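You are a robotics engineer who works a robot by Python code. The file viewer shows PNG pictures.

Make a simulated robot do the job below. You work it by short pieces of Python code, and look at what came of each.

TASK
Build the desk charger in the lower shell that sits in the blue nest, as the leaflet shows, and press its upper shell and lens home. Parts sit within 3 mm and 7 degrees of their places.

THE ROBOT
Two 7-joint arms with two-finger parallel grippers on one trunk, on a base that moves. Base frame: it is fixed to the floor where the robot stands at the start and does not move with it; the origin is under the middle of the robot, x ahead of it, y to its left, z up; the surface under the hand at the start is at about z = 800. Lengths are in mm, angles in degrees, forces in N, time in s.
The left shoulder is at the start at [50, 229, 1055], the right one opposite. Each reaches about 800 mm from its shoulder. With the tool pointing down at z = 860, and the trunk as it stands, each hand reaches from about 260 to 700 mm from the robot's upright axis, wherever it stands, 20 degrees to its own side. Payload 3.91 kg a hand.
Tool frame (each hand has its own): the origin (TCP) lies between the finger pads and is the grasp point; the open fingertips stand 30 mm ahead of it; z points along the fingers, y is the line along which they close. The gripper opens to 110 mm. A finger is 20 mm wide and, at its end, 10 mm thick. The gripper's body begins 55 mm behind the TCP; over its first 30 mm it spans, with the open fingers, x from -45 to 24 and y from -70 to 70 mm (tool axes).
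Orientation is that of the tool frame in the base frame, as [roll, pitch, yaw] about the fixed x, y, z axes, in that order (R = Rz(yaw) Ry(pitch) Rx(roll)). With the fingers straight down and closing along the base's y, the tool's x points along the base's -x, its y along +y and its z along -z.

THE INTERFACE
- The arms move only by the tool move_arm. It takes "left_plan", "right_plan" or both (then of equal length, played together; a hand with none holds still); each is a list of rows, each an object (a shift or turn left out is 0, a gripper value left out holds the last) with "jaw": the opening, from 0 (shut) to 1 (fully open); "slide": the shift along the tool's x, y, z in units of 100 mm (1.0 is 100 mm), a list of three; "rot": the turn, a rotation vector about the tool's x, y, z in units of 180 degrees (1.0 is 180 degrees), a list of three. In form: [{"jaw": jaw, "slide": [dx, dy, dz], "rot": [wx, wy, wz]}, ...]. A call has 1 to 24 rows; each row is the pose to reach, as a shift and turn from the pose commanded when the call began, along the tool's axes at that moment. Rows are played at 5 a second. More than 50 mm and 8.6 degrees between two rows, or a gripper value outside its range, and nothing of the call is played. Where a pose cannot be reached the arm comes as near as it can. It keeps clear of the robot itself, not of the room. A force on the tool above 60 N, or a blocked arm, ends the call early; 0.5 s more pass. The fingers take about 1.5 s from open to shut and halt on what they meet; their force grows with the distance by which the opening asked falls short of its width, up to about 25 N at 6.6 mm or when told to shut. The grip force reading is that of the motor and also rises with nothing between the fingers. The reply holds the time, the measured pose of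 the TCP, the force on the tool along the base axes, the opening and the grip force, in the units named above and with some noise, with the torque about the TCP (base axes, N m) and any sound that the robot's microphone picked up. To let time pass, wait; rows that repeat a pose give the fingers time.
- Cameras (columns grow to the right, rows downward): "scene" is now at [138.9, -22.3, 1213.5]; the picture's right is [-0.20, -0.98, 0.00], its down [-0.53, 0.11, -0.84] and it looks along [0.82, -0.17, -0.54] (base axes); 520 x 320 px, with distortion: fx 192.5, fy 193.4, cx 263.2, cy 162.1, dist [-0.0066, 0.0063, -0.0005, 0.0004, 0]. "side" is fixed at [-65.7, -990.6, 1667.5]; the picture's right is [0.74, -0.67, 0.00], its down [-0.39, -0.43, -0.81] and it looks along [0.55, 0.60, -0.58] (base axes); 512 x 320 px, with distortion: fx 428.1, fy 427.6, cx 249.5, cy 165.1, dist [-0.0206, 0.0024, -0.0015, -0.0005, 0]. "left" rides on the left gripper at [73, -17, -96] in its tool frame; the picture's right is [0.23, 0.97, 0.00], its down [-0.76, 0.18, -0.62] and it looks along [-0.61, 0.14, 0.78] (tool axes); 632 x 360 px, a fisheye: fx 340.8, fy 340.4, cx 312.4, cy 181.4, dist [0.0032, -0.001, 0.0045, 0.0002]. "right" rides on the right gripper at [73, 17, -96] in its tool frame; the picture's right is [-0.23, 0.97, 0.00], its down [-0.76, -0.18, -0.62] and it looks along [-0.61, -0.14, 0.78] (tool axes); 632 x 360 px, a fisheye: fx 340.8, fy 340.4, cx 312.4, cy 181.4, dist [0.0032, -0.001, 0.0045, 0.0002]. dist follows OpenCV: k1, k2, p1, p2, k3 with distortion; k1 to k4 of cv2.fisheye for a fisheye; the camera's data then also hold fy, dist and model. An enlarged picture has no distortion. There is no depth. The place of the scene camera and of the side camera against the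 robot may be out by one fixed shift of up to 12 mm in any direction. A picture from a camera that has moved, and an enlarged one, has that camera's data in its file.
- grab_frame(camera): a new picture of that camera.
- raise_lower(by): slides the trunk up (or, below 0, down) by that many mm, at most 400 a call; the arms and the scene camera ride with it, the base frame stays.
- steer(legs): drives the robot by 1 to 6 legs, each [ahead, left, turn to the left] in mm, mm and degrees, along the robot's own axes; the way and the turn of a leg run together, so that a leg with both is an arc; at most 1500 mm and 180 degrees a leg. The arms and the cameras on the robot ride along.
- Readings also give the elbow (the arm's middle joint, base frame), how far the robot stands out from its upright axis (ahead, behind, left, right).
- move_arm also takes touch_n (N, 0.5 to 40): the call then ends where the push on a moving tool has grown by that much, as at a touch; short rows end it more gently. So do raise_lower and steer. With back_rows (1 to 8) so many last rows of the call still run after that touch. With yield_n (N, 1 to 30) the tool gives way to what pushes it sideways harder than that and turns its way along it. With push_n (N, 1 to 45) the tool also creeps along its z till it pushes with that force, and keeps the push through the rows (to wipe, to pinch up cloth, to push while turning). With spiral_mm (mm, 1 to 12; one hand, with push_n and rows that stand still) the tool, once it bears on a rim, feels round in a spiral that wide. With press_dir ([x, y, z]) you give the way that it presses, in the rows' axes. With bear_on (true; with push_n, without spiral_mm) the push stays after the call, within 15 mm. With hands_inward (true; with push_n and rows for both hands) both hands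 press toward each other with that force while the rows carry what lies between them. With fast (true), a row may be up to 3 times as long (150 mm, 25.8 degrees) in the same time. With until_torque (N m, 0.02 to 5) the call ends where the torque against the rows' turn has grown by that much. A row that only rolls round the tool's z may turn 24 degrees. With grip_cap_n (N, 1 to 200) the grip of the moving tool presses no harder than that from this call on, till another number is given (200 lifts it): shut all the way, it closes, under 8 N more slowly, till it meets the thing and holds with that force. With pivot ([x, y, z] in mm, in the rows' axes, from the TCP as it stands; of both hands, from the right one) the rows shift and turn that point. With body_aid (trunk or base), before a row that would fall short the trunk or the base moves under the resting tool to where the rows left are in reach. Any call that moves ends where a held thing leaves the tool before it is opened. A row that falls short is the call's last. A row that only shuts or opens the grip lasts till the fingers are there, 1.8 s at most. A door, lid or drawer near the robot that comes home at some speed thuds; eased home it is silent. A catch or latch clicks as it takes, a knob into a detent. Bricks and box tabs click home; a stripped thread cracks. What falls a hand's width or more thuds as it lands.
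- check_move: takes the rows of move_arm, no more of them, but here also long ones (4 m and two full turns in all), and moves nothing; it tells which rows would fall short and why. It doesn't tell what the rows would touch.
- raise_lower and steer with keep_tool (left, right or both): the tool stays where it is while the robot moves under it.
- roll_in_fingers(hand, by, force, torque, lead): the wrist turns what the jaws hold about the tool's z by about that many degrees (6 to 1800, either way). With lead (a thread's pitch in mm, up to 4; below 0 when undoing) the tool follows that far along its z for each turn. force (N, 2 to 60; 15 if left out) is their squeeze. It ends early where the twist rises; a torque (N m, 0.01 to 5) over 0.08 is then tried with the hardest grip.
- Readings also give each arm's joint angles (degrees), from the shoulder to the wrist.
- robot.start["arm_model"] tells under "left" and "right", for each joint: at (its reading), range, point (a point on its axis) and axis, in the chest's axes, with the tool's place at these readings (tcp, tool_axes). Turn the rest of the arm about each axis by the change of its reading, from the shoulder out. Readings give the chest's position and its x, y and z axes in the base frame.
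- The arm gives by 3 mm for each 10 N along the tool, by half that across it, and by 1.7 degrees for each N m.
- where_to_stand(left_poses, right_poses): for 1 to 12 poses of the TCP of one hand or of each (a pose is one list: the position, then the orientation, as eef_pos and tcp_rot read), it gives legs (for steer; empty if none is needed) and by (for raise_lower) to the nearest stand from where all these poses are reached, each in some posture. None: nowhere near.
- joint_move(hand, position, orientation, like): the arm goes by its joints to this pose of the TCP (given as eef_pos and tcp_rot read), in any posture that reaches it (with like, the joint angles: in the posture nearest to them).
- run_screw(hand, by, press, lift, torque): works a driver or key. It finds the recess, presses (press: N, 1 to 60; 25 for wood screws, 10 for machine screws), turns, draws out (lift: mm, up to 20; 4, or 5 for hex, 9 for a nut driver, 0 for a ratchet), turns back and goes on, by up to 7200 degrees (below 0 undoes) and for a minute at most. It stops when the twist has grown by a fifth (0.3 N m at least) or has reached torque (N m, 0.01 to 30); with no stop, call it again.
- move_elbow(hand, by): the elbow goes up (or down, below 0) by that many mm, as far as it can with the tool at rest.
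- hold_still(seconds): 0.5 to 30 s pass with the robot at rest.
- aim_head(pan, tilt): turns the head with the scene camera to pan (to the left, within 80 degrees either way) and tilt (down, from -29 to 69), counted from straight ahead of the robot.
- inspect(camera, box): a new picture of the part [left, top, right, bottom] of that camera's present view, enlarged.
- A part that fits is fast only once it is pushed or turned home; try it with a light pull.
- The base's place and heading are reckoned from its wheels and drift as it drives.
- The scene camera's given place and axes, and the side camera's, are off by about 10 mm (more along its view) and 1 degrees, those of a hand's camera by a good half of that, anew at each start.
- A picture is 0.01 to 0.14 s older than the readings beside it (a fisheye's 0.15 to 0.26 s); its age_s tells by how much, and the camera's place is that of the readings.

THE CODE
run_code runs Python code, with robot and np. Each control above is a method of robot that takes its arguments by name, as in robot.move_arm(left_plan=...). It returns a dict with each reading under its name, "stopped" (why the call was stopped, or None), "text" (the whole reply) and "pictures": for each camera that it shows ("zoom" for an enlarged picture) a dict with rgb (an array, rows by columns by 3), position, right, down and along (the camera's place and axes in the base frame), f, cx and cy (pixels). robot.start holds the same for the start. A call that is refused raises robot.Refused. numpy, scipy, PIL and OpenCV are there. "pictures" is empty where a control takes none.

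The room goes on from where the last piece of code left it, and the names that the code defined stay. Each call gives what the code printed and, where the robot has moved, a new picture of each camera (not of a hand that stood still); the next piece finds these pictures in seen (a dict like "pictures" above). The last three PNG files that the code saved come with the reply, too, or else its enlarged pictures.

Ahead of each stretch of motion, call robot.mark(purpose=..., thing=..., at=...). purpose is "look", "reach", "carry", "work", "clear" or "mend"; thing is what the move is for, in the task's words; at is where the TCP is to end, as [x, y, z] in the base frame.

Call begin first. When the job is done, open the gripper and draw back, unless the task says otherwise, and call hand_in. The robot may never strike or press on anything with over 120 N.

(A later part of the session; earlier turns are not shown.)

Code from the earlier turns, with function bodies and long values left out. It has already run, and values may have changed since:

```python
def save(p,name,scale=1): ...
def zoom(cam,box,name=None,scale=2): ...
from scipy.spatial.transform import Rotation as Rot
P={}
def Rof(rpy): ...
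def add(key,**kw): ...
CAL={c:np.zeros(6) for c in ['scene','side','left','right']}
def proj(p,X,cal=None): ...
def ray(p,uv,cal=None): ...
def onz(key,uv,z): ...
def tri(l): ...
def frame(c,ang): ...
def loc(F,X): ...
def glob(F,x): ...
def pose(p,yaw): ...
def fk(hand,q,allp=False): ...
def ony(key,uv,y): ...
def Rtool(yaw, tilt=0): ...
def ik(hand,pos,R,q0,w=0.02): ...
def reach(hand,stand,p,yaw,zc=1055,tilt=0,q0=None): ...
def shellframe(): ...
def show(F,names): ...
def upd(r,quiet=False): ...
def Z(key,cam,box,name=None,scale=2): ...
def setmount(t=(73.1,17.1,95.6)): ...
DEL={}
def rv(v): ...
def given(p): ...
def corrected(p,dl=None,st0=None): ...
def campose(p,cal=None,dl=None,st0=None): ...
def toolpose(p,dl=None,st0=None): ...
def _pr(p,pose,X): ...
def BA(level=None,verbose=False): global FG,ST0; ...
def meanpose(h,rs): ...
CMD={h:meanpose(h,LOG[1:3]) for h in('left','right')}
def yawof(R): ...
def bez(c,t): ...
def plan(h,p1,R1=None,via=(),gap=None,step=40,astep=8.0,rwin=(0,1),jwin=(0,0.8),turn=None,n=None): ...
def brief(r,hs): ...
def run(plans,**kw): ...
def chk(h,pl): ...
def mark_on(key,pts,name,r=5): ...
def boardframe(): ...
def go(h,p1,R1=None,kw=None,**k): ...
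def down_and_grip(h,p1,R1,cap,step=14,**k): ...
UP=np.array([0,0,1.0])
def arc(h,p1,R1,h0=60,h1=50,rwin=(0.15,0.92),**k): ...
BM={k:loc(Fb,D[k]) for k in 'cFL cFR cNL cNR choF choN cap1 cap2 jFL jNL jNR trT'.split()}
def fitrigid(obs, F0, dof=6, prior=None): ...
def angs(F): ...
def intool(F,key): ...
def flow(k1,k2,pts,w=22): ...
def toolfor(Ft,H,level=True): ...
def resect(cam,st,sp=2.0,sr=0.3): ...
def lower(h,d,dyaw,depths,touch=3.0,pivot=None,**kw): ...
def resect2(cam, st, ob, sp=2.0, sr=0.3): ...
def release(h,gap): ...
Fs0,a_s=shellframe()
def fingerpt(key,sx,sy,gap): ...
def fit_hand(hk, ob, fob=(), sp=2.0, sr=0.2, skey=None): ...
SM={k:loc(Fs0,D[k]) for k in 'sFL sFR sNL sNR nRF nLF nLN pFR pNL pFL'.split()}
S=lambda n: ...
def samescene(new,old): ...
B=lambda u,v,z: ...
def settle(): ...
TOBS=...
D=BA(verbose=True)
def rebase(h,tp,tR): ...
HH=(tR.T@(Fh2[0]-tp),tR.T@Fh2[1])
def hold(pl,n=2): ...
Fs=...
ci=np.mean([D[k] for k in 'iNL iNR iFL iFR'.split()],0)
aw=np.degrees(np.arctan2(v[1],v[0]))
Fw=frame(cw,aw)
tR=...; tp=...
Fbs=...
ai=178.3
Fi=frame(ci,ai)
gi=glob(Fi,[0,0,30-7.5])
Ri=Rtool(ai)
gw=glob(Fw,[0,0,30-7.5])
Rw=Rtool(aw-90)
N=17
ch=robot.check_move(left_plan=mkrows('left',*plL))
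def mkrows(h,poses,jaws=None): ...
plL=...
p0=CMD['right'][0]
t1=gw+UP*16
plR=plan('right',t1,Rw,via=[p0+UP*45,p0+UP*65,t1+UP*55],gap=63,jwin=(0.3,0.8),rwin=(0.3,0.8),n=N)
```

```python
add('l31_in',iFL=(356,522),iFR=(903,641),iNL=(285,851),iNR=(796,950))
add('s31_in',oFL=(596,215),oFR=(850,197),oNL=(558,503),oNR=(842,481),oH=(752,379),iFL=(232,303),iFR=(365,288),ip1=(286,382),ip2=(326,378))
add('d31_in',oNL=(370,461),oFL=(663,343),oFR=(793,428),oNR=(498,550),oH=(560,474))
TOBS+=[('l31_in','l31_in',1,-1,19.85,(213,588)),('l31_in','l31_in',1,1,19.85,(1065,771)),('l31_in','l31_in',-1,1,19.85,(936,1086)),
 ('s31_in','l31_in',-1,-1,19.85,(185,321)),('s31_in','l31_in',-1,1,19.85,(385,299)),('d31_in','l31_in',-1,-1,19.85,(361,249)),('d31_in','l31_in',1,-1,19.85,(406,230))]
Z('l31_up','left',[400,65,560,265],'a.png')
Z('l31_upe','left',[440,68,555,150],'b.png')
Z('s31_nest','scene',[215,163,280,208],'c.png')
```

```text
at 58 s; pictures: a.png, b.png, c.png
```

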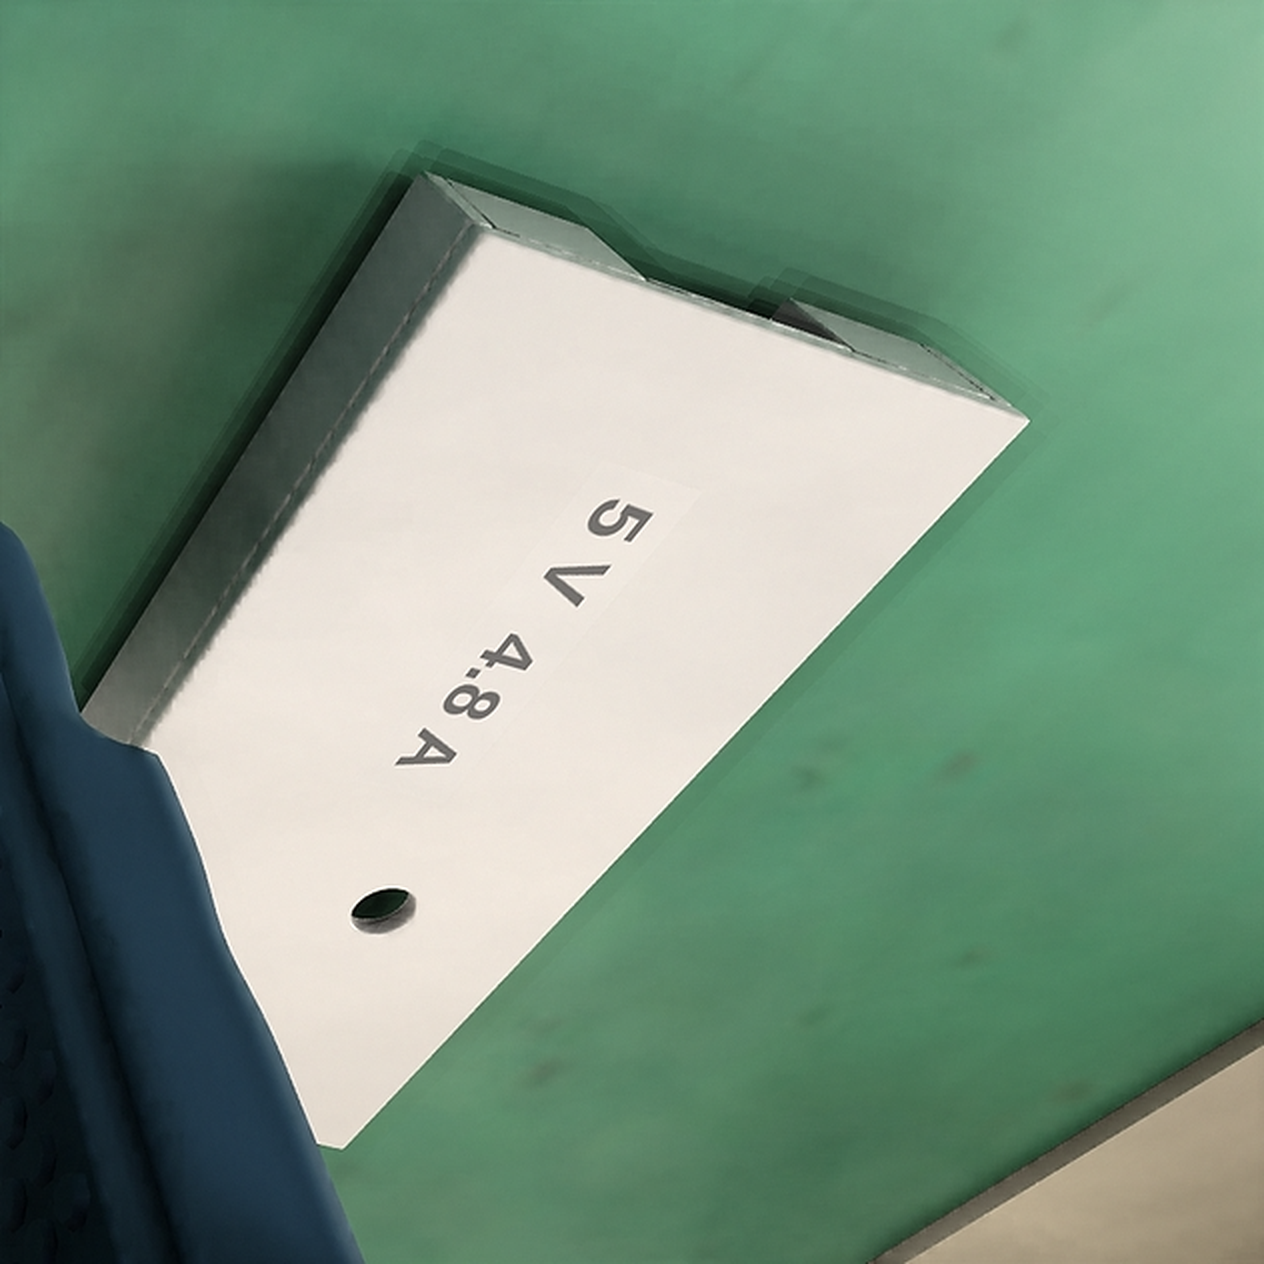

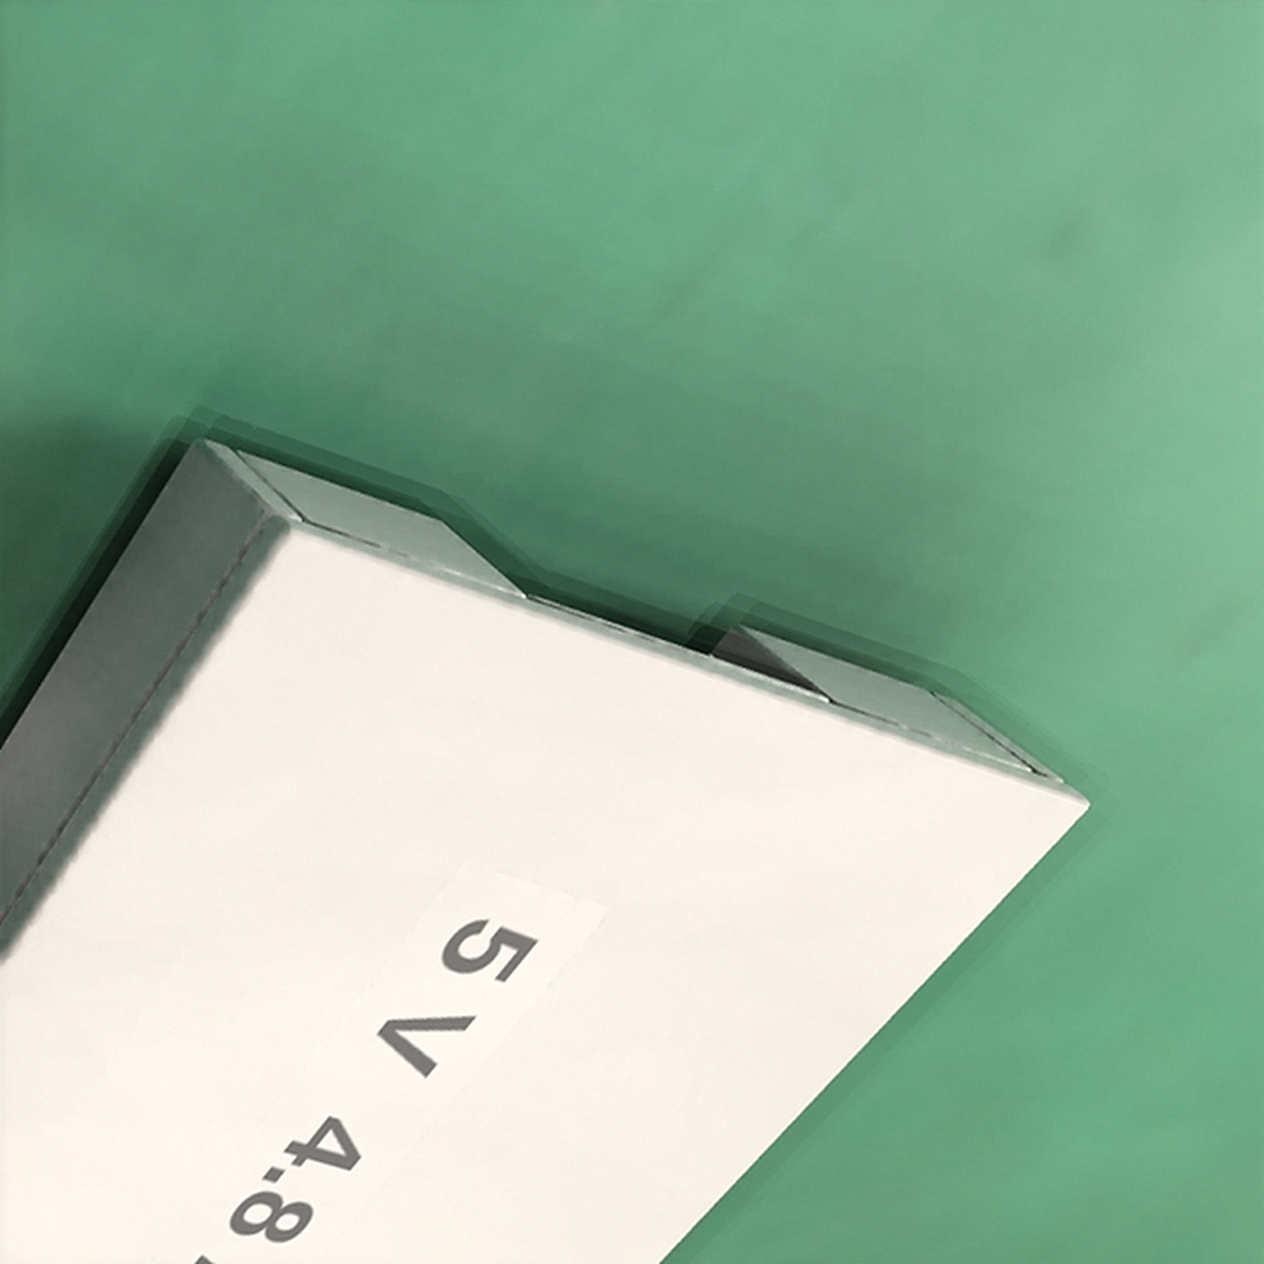

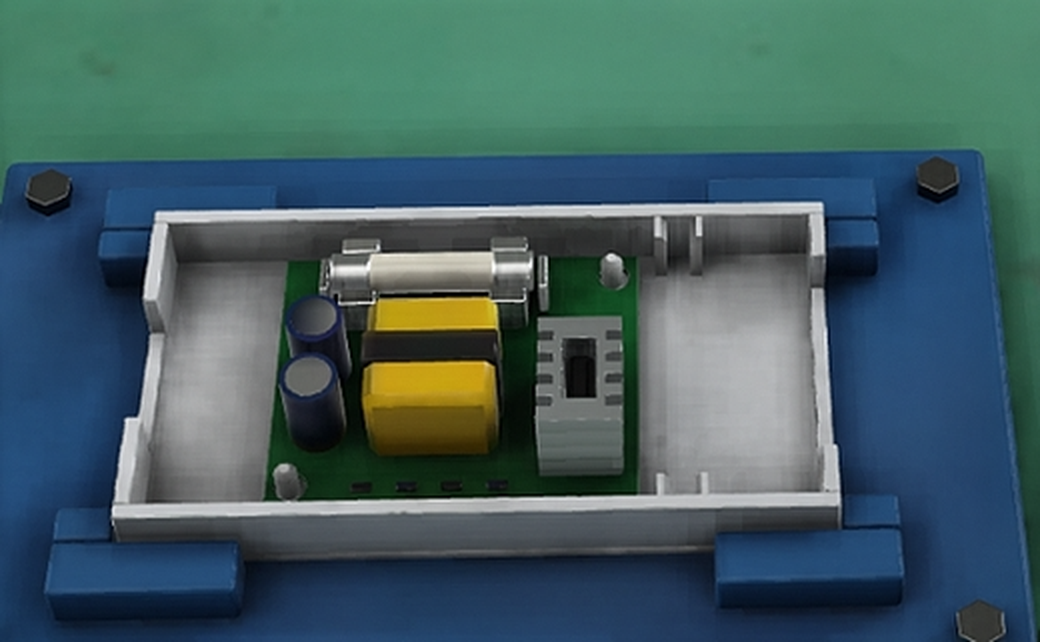

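```python
add('l31_up',oFL=(484,232),oFR=(1030,421),oNR=(342,1149),oH=(384,911))
add('s31_nest',bFL=(48,186),bFR=(937,174),bNR=(980,617))
D=BA(verbose=False); print(CAL,BA.calsd[2],DEL[('left',31)],DEL[('left',2)],DEL[('scene',31)])
Fs0n,a_s=shellframe(); print('shell frame change',Fs0n[0]-Fs0[0],a_s); Fs0=Fs0n; SM={k:loc(Fs0,D[k]) for k in SM}
Fs=fitrigid([('s31_nest',SM['sFL'],(156,211)),('s31_nest',SM['sFR'],(823,201)),('s31_nest',SM['sNL'],(111,517)),('s31_nest',SM['sNR'],(840,504))],Fs0,3); print('shell',loc(Fs0,Fs[0]),angs(Fs))
ci=np.mean([D[k] for k in 'iNL iNR iFL iFR'.split()],0); w=D['iNL']+D['iFL']-D['iNR']-D['iFR']
ai=np.degrees(np.arctan2(w[1],w[0]))+90; Fi=frame(ci,ai); print('inlet',ci,ai,[loc(Fi,D[k]) for k in 'iNL iNR iFL iFR iNRb'.split()])
for n,uv in [('body',(307,755)),('body',(828,860)),('neck',(362,769)),('neck',(764,851)),('neck',(358,828)),('neck',(750,903)),('fl',(292,815)),('fl',(808,912))]: print(n,loc(Fi,onz('l31_in',uv,ci[2])))
for uv in [(372,353),(866,463)]: print('bottom',[loc(Fi,onz('l31_in',uv,ci[2]-z)) for z in (21,22,23)])
tp,tR=toolpose(P['l31_in']); print('tool',loc(Fi,tp),yawof(tR),'cmd',loc(Fi,CMD['left'][0]),np.degrees(Rot.from_matrix(tR@CMD['left'][1].T).as_rotvec()))
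```

```text
rms 0.72 it 5
bad [('s12_fuse', 'kNR', [3.0, -0.5])]
{'scene': array([-1.37,  1.13,  3.9 ,  0.12,  0.47, -0.54]), 'side': array([ 2.2 , 10.62,  7.34,  0.29, -0.15,  0.03]), 'left': array([-3.64, -4.35,  1.72, -0.53,  0.75, -0.22]), 'right': array([ 0.57,  1.21, -0.83,  0.25, -0.75, -0.61])} [0.34 0.34 0.32 0.11 0.12 0.07] [-0.16  0.17 -0.39  0.03  0.03  0.01] [ 0.14  0.22 -0.05  0.06 -0.03 -0.05] [-0.5   0.03  0.16 -0.01 -0.01 -0.01]
shell frame change [ 0.24 -0.07 -0.12] -103.16092994176302
fit res [-1.3 -0.3  0.2  0.3  0.2 -0.5  0.9  0.3]
shell [0.23 0.15 0.  ] [   0.      0.   -103.26]
inlet [947.21   3.72 820.88] 178.15091866471892 [array([  9.62, -13.96,   0.03]), array([ 9.56, 14.08,  0.02]), array([ -9.62, -14.04,  -0.03]), array([-9.56, 13.92, -0.02]), array([  8.99,  13.82, -20.84])]
body [  3.7 -13.9   0. ]
body [ 3.69 14.04  0.  ]
neck [  3.87 -10.99   0.  ]
neck [ 3.92 10.59  0.  ]
neck [  7.42 -10.5    0.  ]
neck [ 7.25 10.77  0.  ]
fl [  7.42 -14.     0.  ]
fl [ 7.09 13.96  0.  ]
bottom [array([ -9.19, -13.92, -21.  ]), array([ -8.76, -13.87, -22.  ]), array([ -8.33, -13.82, -23.  ])]
bottom [array([ -9.25,  14.09, -21.  ]), array([ -8.82,  14.32, -22.  ]), array([ -8.38,  14.55, -23.  ])]
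tool [ 0.43  0.53 38.74] 178.0254219972469 cmd [ 0.44 -0.31 39.4 ] [-0.21  0.23 -0.27]
at 58 s; pictures: none, as the robot has not moved
```

```python
rebase('left',tp,tR)
r=down_and_grip('left',glob(Fi,[0,0,22.3]),Rtool(ai),10,step=7)
Z('l32_in','left',[250,65,390,175])
Z('s32_in','scene',[160,92,225,135],'b.png')
robot.mark(purpose='carry',thing='inlet',at=glob(Fs,[-48.3,0,32]).tolist())
p,R=CMD['left']
r=run({'left':([(p+UP*2.5,R),(p+UP*5,R),(p+UP*5,R),(p+UP*5,R)],None)})
Z('l33_in','left',[250,65,390,175],'a.png')
Z('s33_in','scene',[160,92,225,135])
Z('d33_in','side',[248,105,306,155],'c.png')
d=np.abs(P['l32_in']['rgb'].astype(int)-P['l33_in']['rgb'].astype(int)).sum(2)
def darkbox(k):
    g=P[k]['rgb'].astype(int); m=(g.max(2)<75)&(g[:,:,0]>=g[:,:,2]-2)&(g[:,:,0]>=g[:,:,1]-2); ys,xs=np.nonzero(m); return xs.mean(),ys.mean(),m.sum()
print(darkbox('l32_in'),darkbox('l33_in'))
```

```text
left t 59.4 pos [947.1, 3.3, 844.0] yaw 178.50 err [-0.11 -0.42  0.82] [-0.29  0.21  0.35] F [-0.6, -0.3, 0.3] T [-0.02, -0.03, 0.01] gap 27.8 grip 9.4 elbow [693.6, 156.5, 1060.9] q [91.0, 46.7, -98.2, 51.9, -84.6, 84.6, 33.1] chest z 1059.1
stopped: None ["left joints allow a turn about the tool's z of: [200.0, -140.0]"]
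left t 60.3 pos [946.7, 4.3, 849.0] yaw 178.50 err [-0.51  0.58  0.82] [-0.29  0.21  0.35] F [-0.1, 0.0, -0.2] T [-0.02, -0.03, 0.0] gap 27.8 grip 9.1 elbow [689.7, 160.4, 1064.4] q [91.5, 46.8, -98.0, 52.0, -84.7, 85.3, 33.2] chest z 1059.1
stopped: None ["left joints allow a turn about the tool's z of: [200.0, -140.0]"]
(np.float64(302.7343315901291), np.float64(461.96349485210004), np.int64(48952)) (np.float64(303.6362228462873), np.float64(462.02851656066736), np.int64(48428))
at 60 s; pictures: scene, left, side, b.png, a.png, c.png
```

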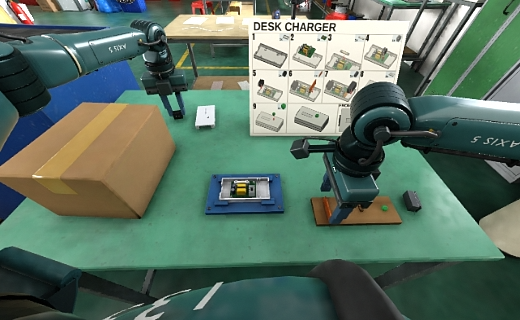

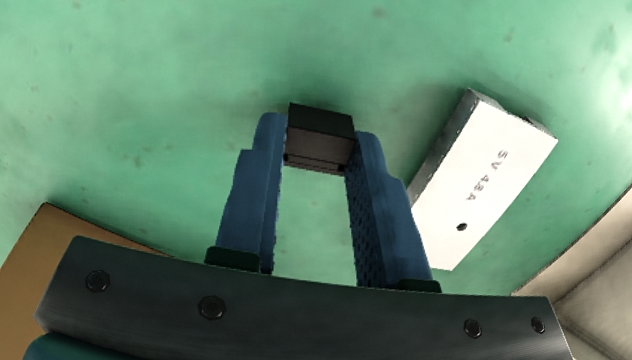

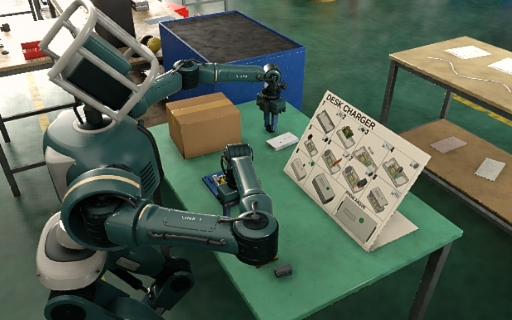

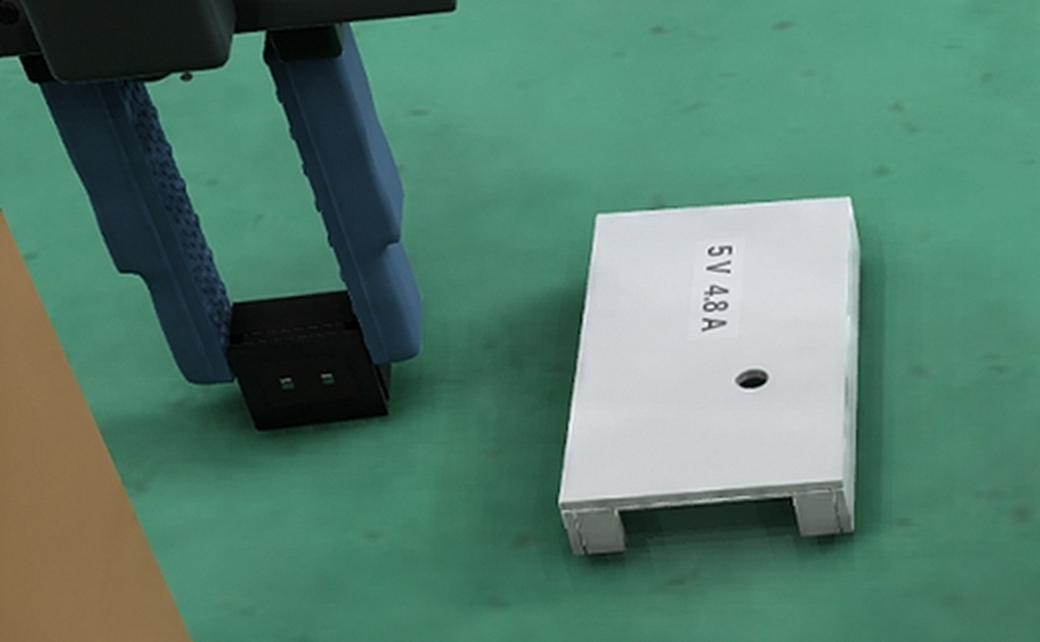

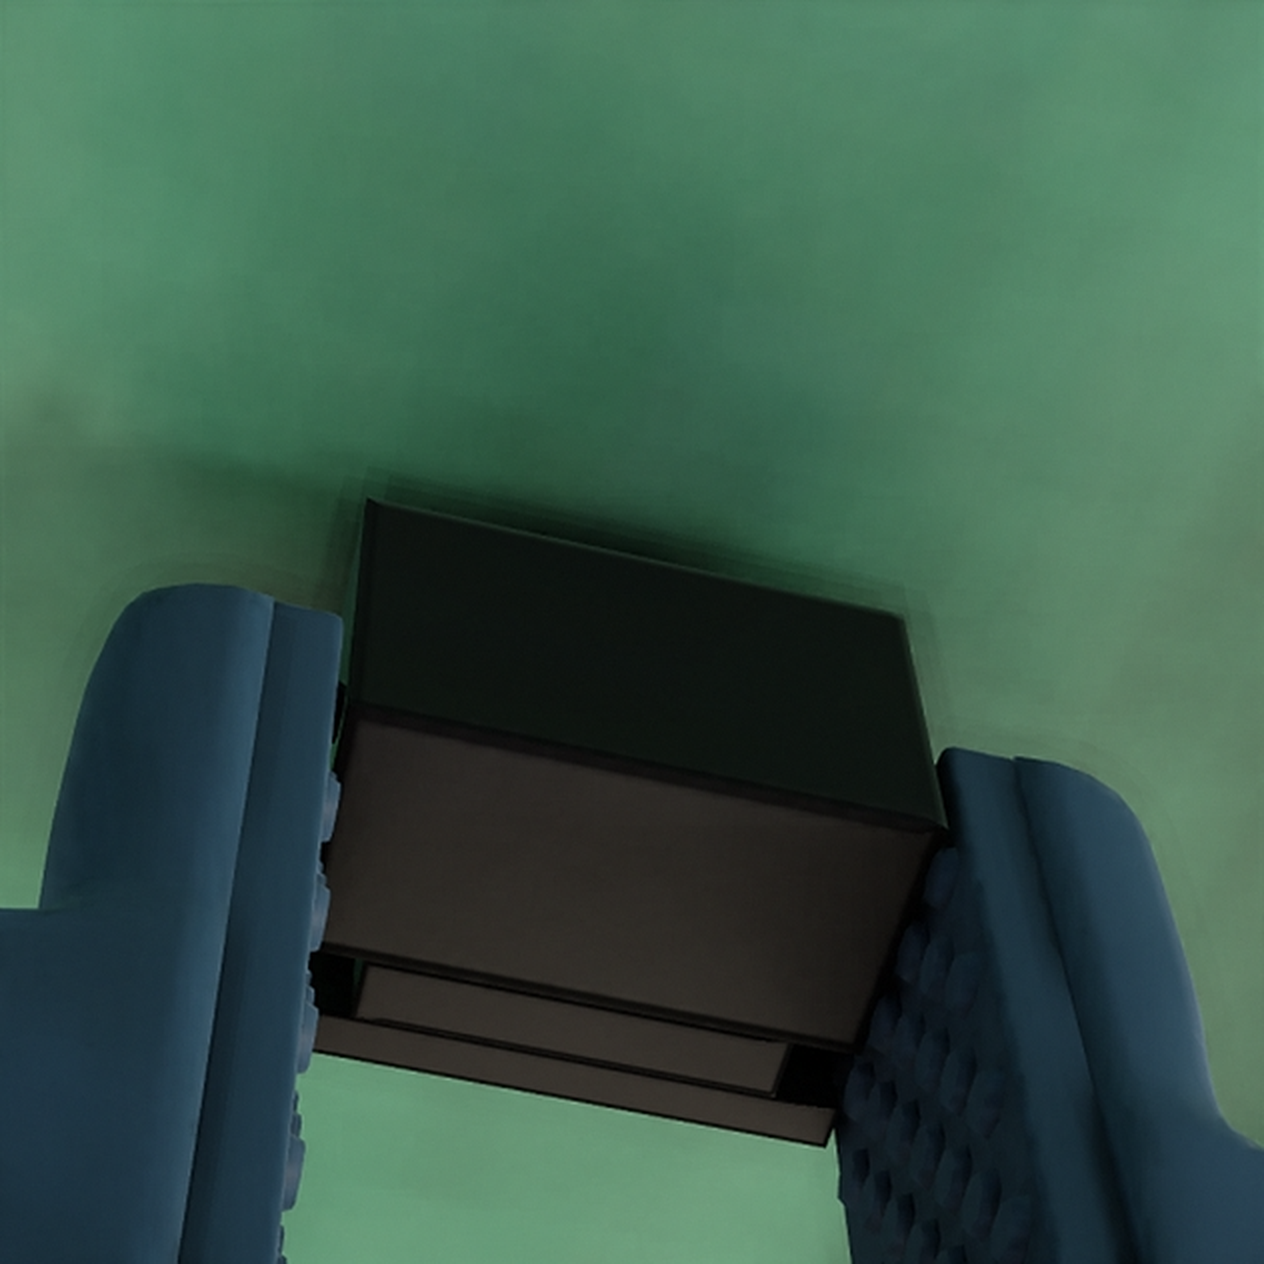

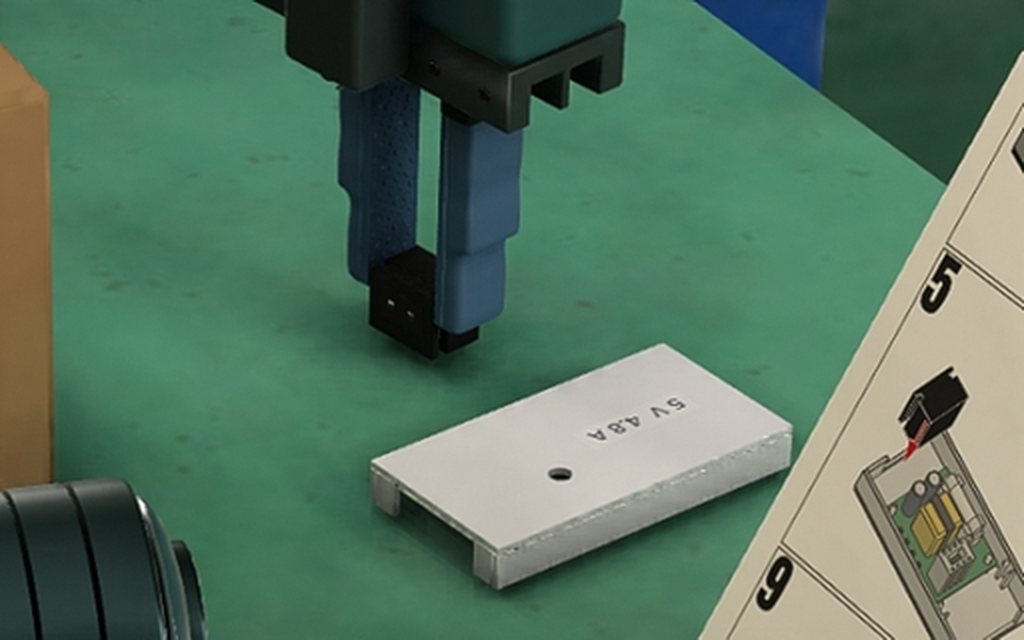

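```python
IM={'iFL':[-9.6,-14,0],'iFR':[-9.6,14,0],'iNR':[9.6,14,0],'iNL':[9.6,-14,0],'bL':[-9.55,-14,-20.3],'bR':[-9.55,14,-20.3],'ip1':loc(Fi,D['ip1']),'ip2':loc(Fi,D['ip2'])}
samescene('s32_in','s31_in')
Fi2=(glob(Fi,[0,0.25,0]),Fi[1])
P['l32_in']['tmp']=1
tp,tR=fit_hand('l32_in',[('l32_in',glob(Fi2,IM[n]),uv) for n,uv in dict(iFL=(350,702),iFR=(949,829),iNR=(827,1146),bL=(369,498),bR=(903,616)).items()],[('s32_in',-1,-1,27.8,(233,381)),('s32_in',-1,1,27.8,(375,363))],sp=2,sr=0.3)
HI=(tR.T@(Fi2[0]-tp),tR.T@Fi2[1]); print('inlet in tool',HI[0],'tool',loc(Fi,tp),yawof(tR),'cmd',loc(Fi,CMD['left'][0]))
Z('s33_cam','scene',[280,125,360,180],'a.png')
Z('d33_cam','side',[200,135,270,200],'b.png')
Fit=(glob(Fs,[-53.8+5.5,0,9.5]),rv([0,0,180])@Fs[1])
seat,Rs=toolfor(Fit,HI); print(seat,yawof(Rs))
t1=seat+UP*15.5; p0=CMD['left'][0]
pl=plan('left',t1,Rs,via=[p0+UP*60,np.array([870,-85,905]),np.array([720,-110,905]),t1+UP*45],rwin=(0.1,0.9),step=40); print(len(pl[0]))
for (p,R) in pl[0]: print(p,round(yawof(R)),'cam',p+R@[95,-17,-110])
chk('left',pl)
```

```text
hand ('left', 32) [ 2.77 -0.28 -0.2  -0.09 -0.02 -0.2 ] res [ 0.4  0.2  0.  -0.4 -0.7  0.   0.1 -0.   0.4  0.2  0.8 -0.1  0.1  0.3]
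inlet in tool [-0.11 -0.01 22.73] tool [-0.19  0.17 22.73] 178.31275197363712 cmd [ 0.   0.  27.3]
[ 612.61 -106.89  857.54] 76.89901417868455
16
[945.38   1.79 861.37] 178 cam [1040.88   15.71  971.37]
[937.19  -5.82 875.25] 175 cam [1033.31    2.81  985.25]
[922.21 -17.66 885.67] 167 cam [1018.61  -22.34  995.67]
[902.31 -30.99 892.76] 159 cam [ 997.14  -48.89 1002.76]
[878.74 -44.39 897.6 ] 151 cam [ 970.2   -75.17 1007.6 ]
[852.37 -57.1  900.9 ] 143 cam [ 938.73 -100.18 1010.9 ]
[823.97 -68.66 903.14] 135 cam [ 903.59 -123.21 1013.14]
[794.31 -78.76 904.59] 128 cam [ 865.66 -143.75 1014.59]
[764.12 -87.27 905.38] 120 cam [ 825.85 -161.46 1015.38]
[734.16 -94.12 905.54] 112 cam [ 785.09 -176.1  1015.54]
[705.17 -99.35 904.97] 104 cam [ 744.33 -187.56 1014.97]
[ 677.91 -103.07  903.43] 96 cam [ 704.56 -195.83 1013.43]
[ 653.2  -105.43  900.44] 88 cam [ 666.83 -200.97 1010.44]
[ 632.11 -106.63  895.08] 80 cam [ 632.46 -203.14 1005.08]
[ 617.07 -106.93  885.53] 77 cam [ 612.1  -203.31  995.53]
[ 612.61 -106.89  873.04] 77 cam [ 607.63 -203.27  983.04]
every row is in reach
at 60 s; pictures: scene, side, a.png, b.png
```

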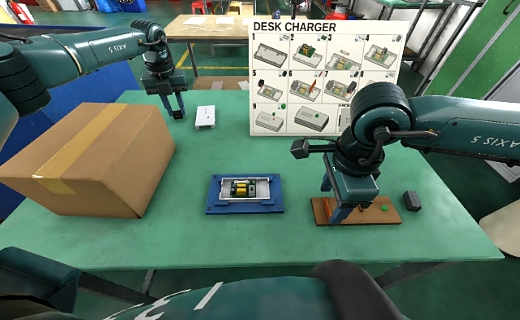

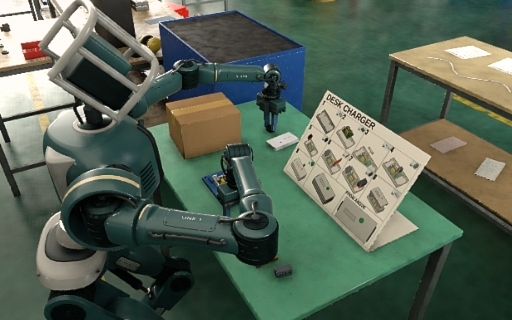

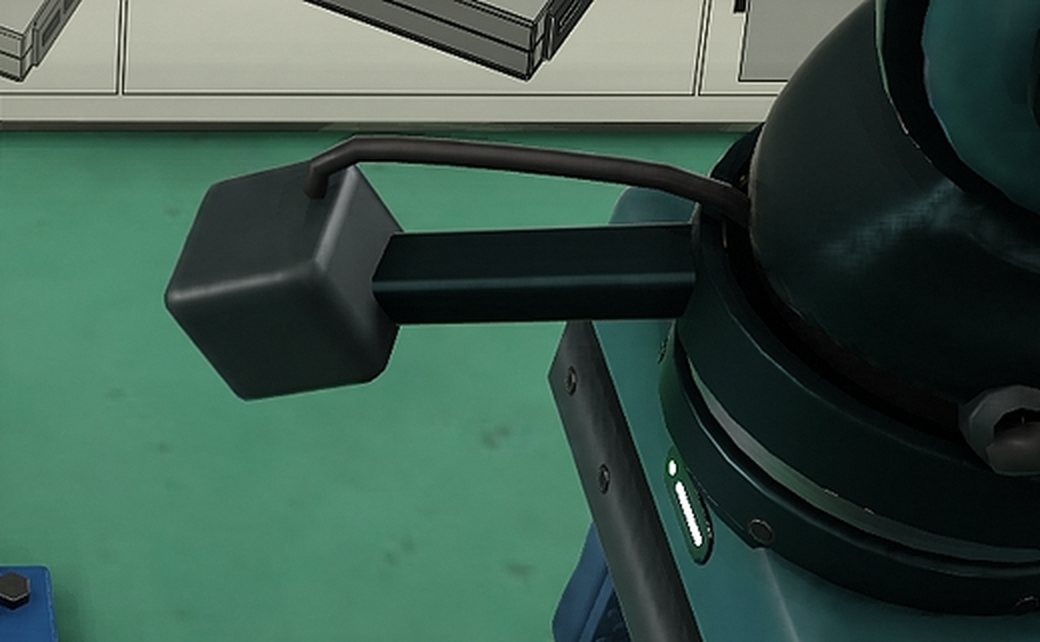

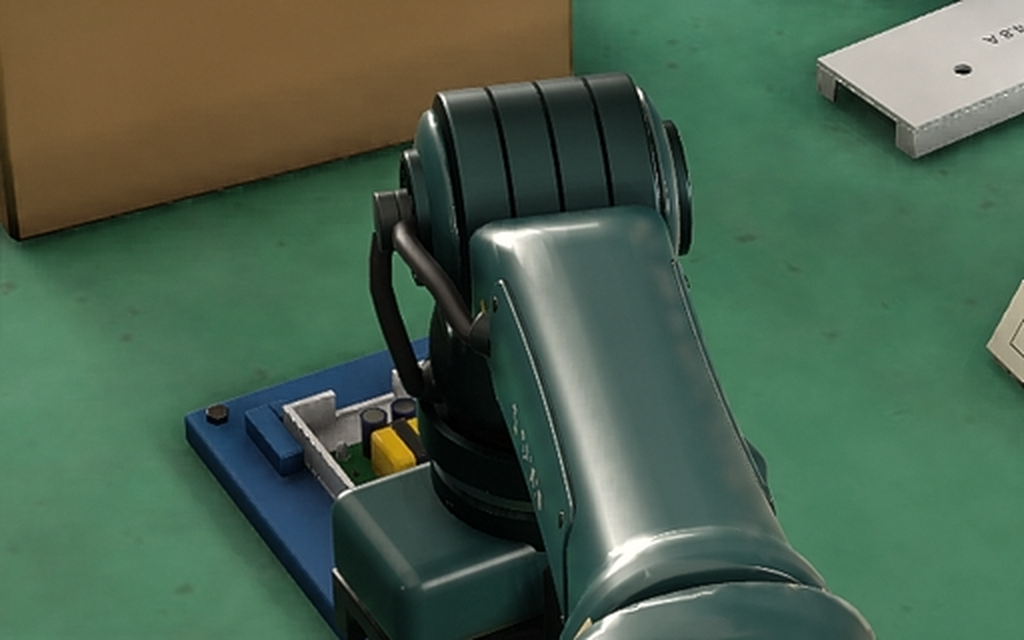

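```python
CMD['left']=(CMD['left'][0]+[0.1,-0.1,0.4],Rtool(178.35))
pl=plan('left',t1,Rs,via=[p0+UP*60,np.array([870,-85,905]),np.array([720,-110,905]),t1+UP*45],rwin=(0.1,0.9),step=40)
r=run({'left':hold(pl)})
Z('l34_in','left',[240,45,400,185],'a.png')
Z('s34_nest','scene',[200,160,275,208],'b.png')
Z('l34_all','left',[200,0,440,200],'c.png')
Z('d34_nest','side',[198,158,240,196])
```

```text
left t 64.0 pos [611.8, -103.9, 874.3] yaw 77.10 err [-0.81  2.99  1.26] [0.02 0.1  0.2 ] F [0.1, -0.3, -0.1] T [-0.01, -0.03, -0.02] gap 27.8 grip 8.9 elbow [677.2, 188.0, 1079.0] q [97.5, 52.4, -96.5, 129.7, -86.6, 86.6, 3.8] chest z 1056.5
stopped: None ["left joints allow a turn about the tool's z of: [170.0, -170.0]"]
at 64 s; pictures: scene, left, side, a.png, b.png, c.png
```

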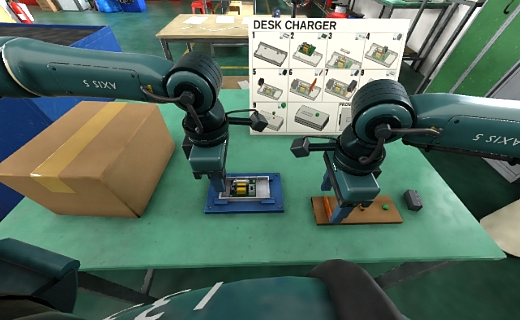

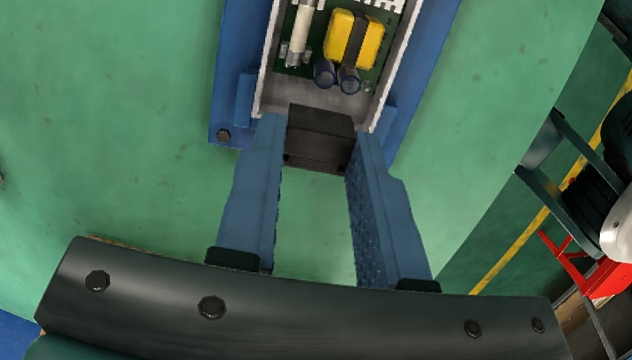

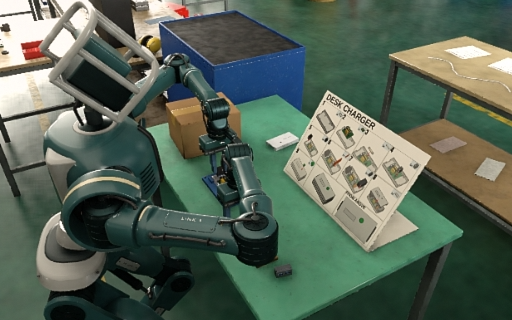

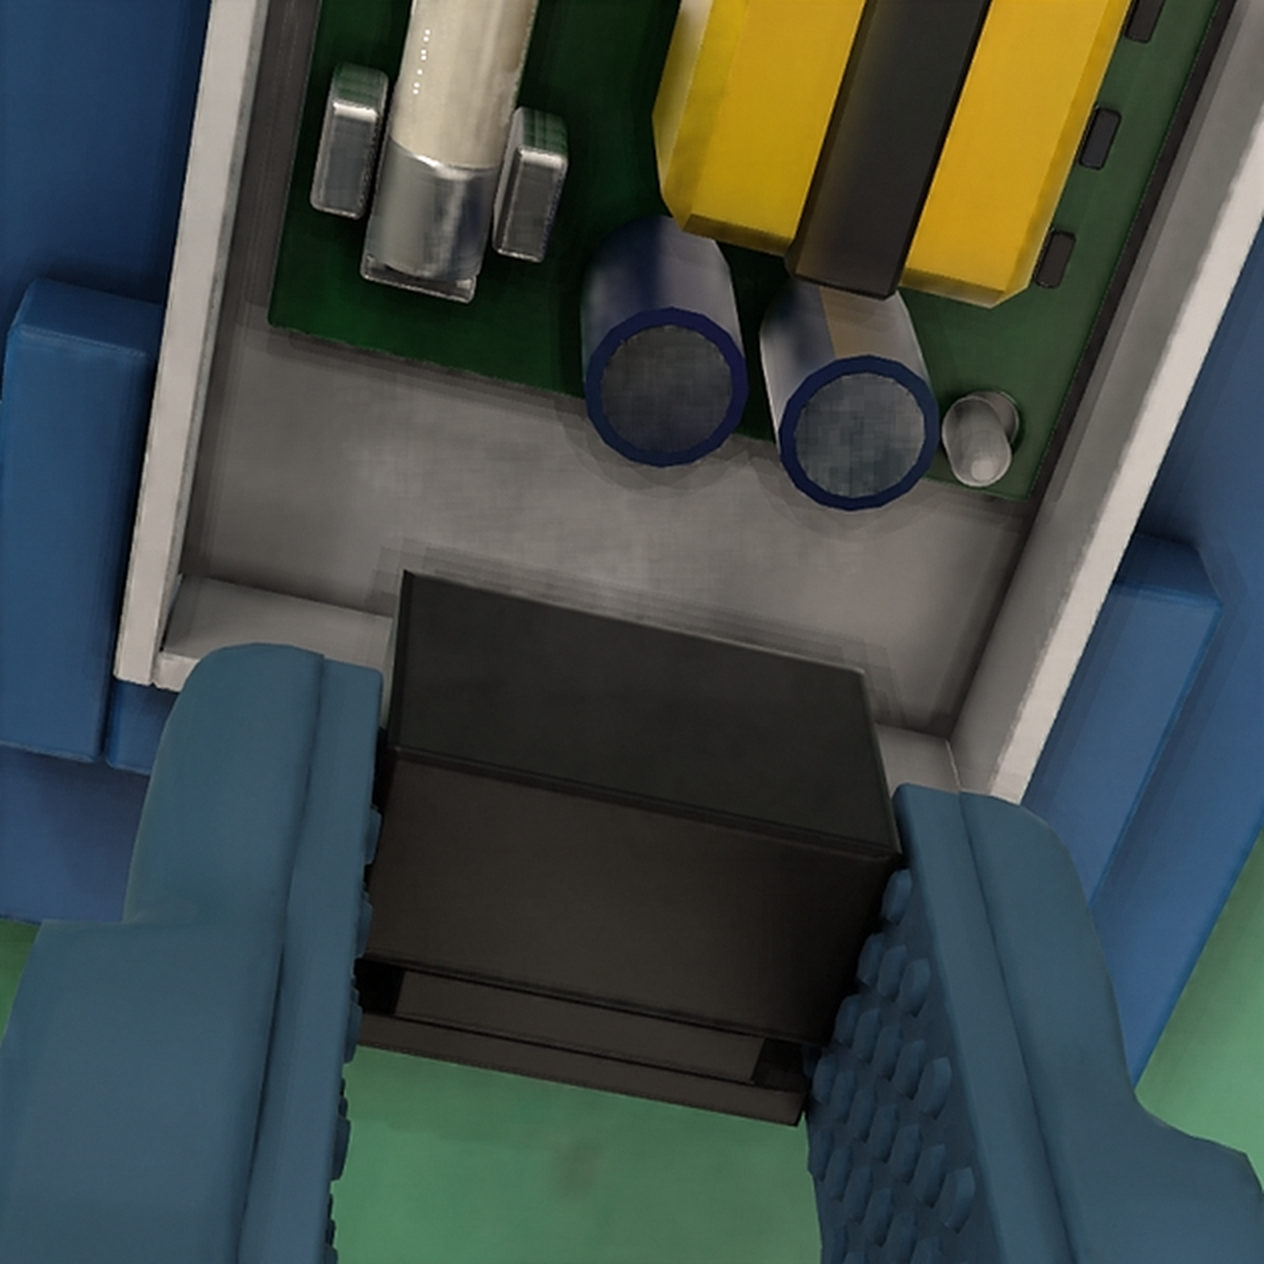

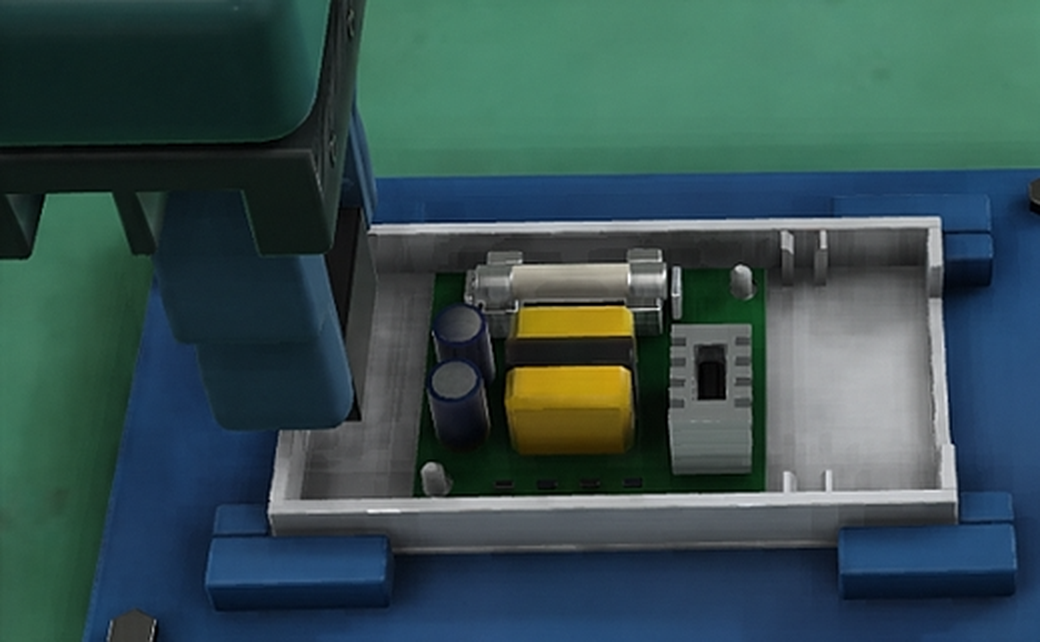

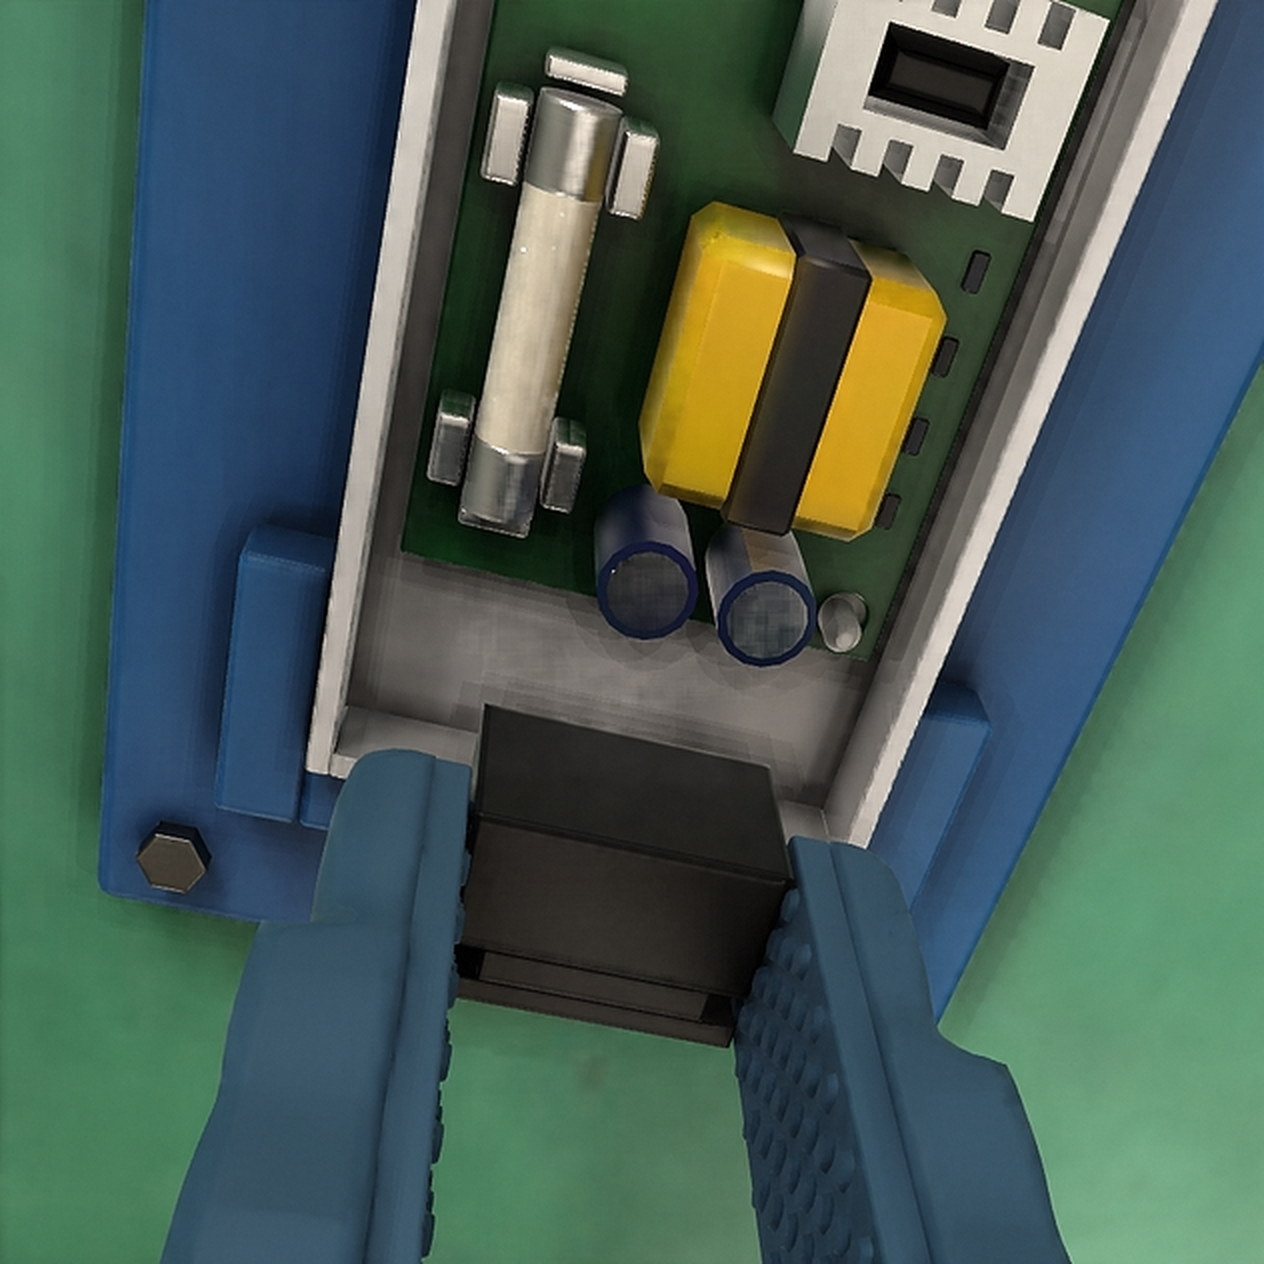

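```python
resect2('scene',34,[('s34_nest',S('sFR'),(940,217)),('s34_nest',S('sNL'),(268,512)),('s34_nest',S('sNR'),(958,501)),('s34_nest',S('pNL'),(430,466)),('s34_nest',S('pFR'),(741,268))],0.6,0.05)
Fbs=(glob(Fs,[-4.45,-0.4,-7.3]),Fbs[1])
Fbs=fitrigid([('s31_nest',BM['cap1'],(315,315)),('s31_nest',BM['cap2'],(309,375)),('s31_nest',BM['jFL'],(510,243)),('s31_nest',BM['jNL'],(362,245))],Fbs,3); print('board',loc(Fs,Fbs[0]),angs(Fbs))
Bm=lambda n:glob(Fbs,BM[n])
tp,tR=fit_hand('l34_all',[('l34_all',D['bFL'],(171,863)),('l34_all',S('sFL'),(306,771)),('l34_in',S('sFL'),(114,679)),('l34_in',S('pNL'),(984,469)),('l34_all',Bm('cap1'),(647,590)),('l34_all',Bm('cap2'),(765,618)),('l34_all',Bm('cNL'),(401,549)),('l34_all',Bm('jNL'),(450,446)),('l34_all',Bm('jFL'),(505,138))],sp=2.5,sr=0.2)
print('tool',loc(Fs,tp),yawof(tR),'cmd',loc(Fs,CMD['left'][0]),np.degrees(Rot.from_matrix(tR@CMD['left'][1].T).as_rotvec()))
Fin=(tp+tR@HI[0],tR@HI[1]); print('inlet',loc(Fs,Fin[0]),angs(Fin)[2]-180-angs(Fs)[2],'groove centre (bottom)',loc(Fs,glob(Fin,[5.5,0,-20.5])))
F=fitrigid([('l34_in',IM[n],uv) for n,uv in dict(iFL=(388,746),iFR=(902,852),iNR=(798,1125),bL=(405,571),bR=(864,671)).items()]+[('s34_nest',IM['bR'],(361,419))],Fin,4); print('inlet (fit)',loc(Fs,F[0]),angs(F)[2]-180-angs(Fs)[2],loc(Fs,glob(F,[5.5,0,-20.5])))
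print('pred scene bR',proj(P['s34_nest'],glob(Fin,IM['bR'])),'bL',proj(P['s34_nest'],glob(Fin,IM['bL'])))
for n,uv,z in [('far inner rim',(152,686),0),('far inner floor',(181,575),-12.4),('near inner floor',(948,740),-12.4),('near rim outer',(1021,802),0),('near rim inner',(986,793),0),('near rim outer2',(1263,217),0),('far rim outer2',(205,0),0)]: print(n,loc(Fs,onz('l34_in',uv,Fs[0][2]+z)))
```

```text
resect scene 34 [-0.07 -0.05 -0.18 -0.01  0.01  0.  ] res [ 0.2 -0.6 -0.2  0.3 -0.8  0.1  0.8  0.   0.1  0.3]
fit res [-0.5  1.  -0.1 -0.8  0.7 -0.6 -0.   0.4]
board [-4.3  -0.28 -7.3 ] [   0.      0.   -103.07]
hand ('left', 34) [ 0.03  0.63  2.37 -0.08  0.04 -0.07] res [-0.9  0.3 -0.  -0.3  0.4 -0.8  0.6  0.1  0.   0.1 -0.1  0.2  0.5 -1.  -0.2  1.5 -0.6 -0. ]
tool [-50.62  -0.8   48.41] 76.98404751663065 cmd [-48.19  -0.01  47.73] [-0.05  0.3   0.08]
inlet [-50.69  -0.9   25.68] 0.08530020274955064 groove centre (bottom) [-56.08  -0.94   5.15]
fit res [ 1.1  0.5  0.2 -0.1 -0.3 -0.4 -0.2 -0.  -0.6 -0.5 -1.  -1.5]
inlet (fit) [-50.7   -0.94  25.78] 0.34595045185889717 [-56.09  -1.     5.25]
pred scene bR [359.82 417.94] bL [376.98 278.13]
far inner rim [-55.11  26.53   0.  ]
far inner floor [-53.51  26.29 -12.4 ]
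near inner floor [-53.31 -27.12 -12.4 ]
near rim outer [-50.25 -29.33   0.  ]
near rim inner [-50.15 -26.88   0.  ]
near rim outer2 [-11.77 -29.22   0.  ]
far rim outer2 [-14.57  29.43   0.  ]
at 64 s; pictures: none, as the robot has not moved
```

```python
rebase('left',tp,tR)
p1=CMD['left'][0]+Fs[1]@[2.3,0.95,-3.4]
r=run({'left':hold(plan('left',p1,Rtool(yawof(tR)-0.2),n=2),3)})
Z('l35_in','left',[240,45,400,185],'a.png')
Z('s35_nest','scene',[200,160,275,208],'b.png')
Z('l35_all','left',[200,0,440,200],'c.png')
```

```text
left t 65.1 pos [613.2, -107.5, 869.7] yaw 76.50 err [ 0.4  -0.71 -0.62] [-0.15  0.24 -0.28] F [-0.2, 0.8, -0.7] T [-0.04, 0.01, -0.04] gap 27.8 grip 9.3 elbow [680.9, 186.0, 1076.5] q [97.0, 51.8, -96.7, 129.2, -87.1, 86.3, 3.4] chest z 1056.5
stopped: None ["left joints allow a turn about the tool's z of: [170.0, -170.0]"]
at 65 s; pictures: scene, left, side, a.png, b.png, c.png
```

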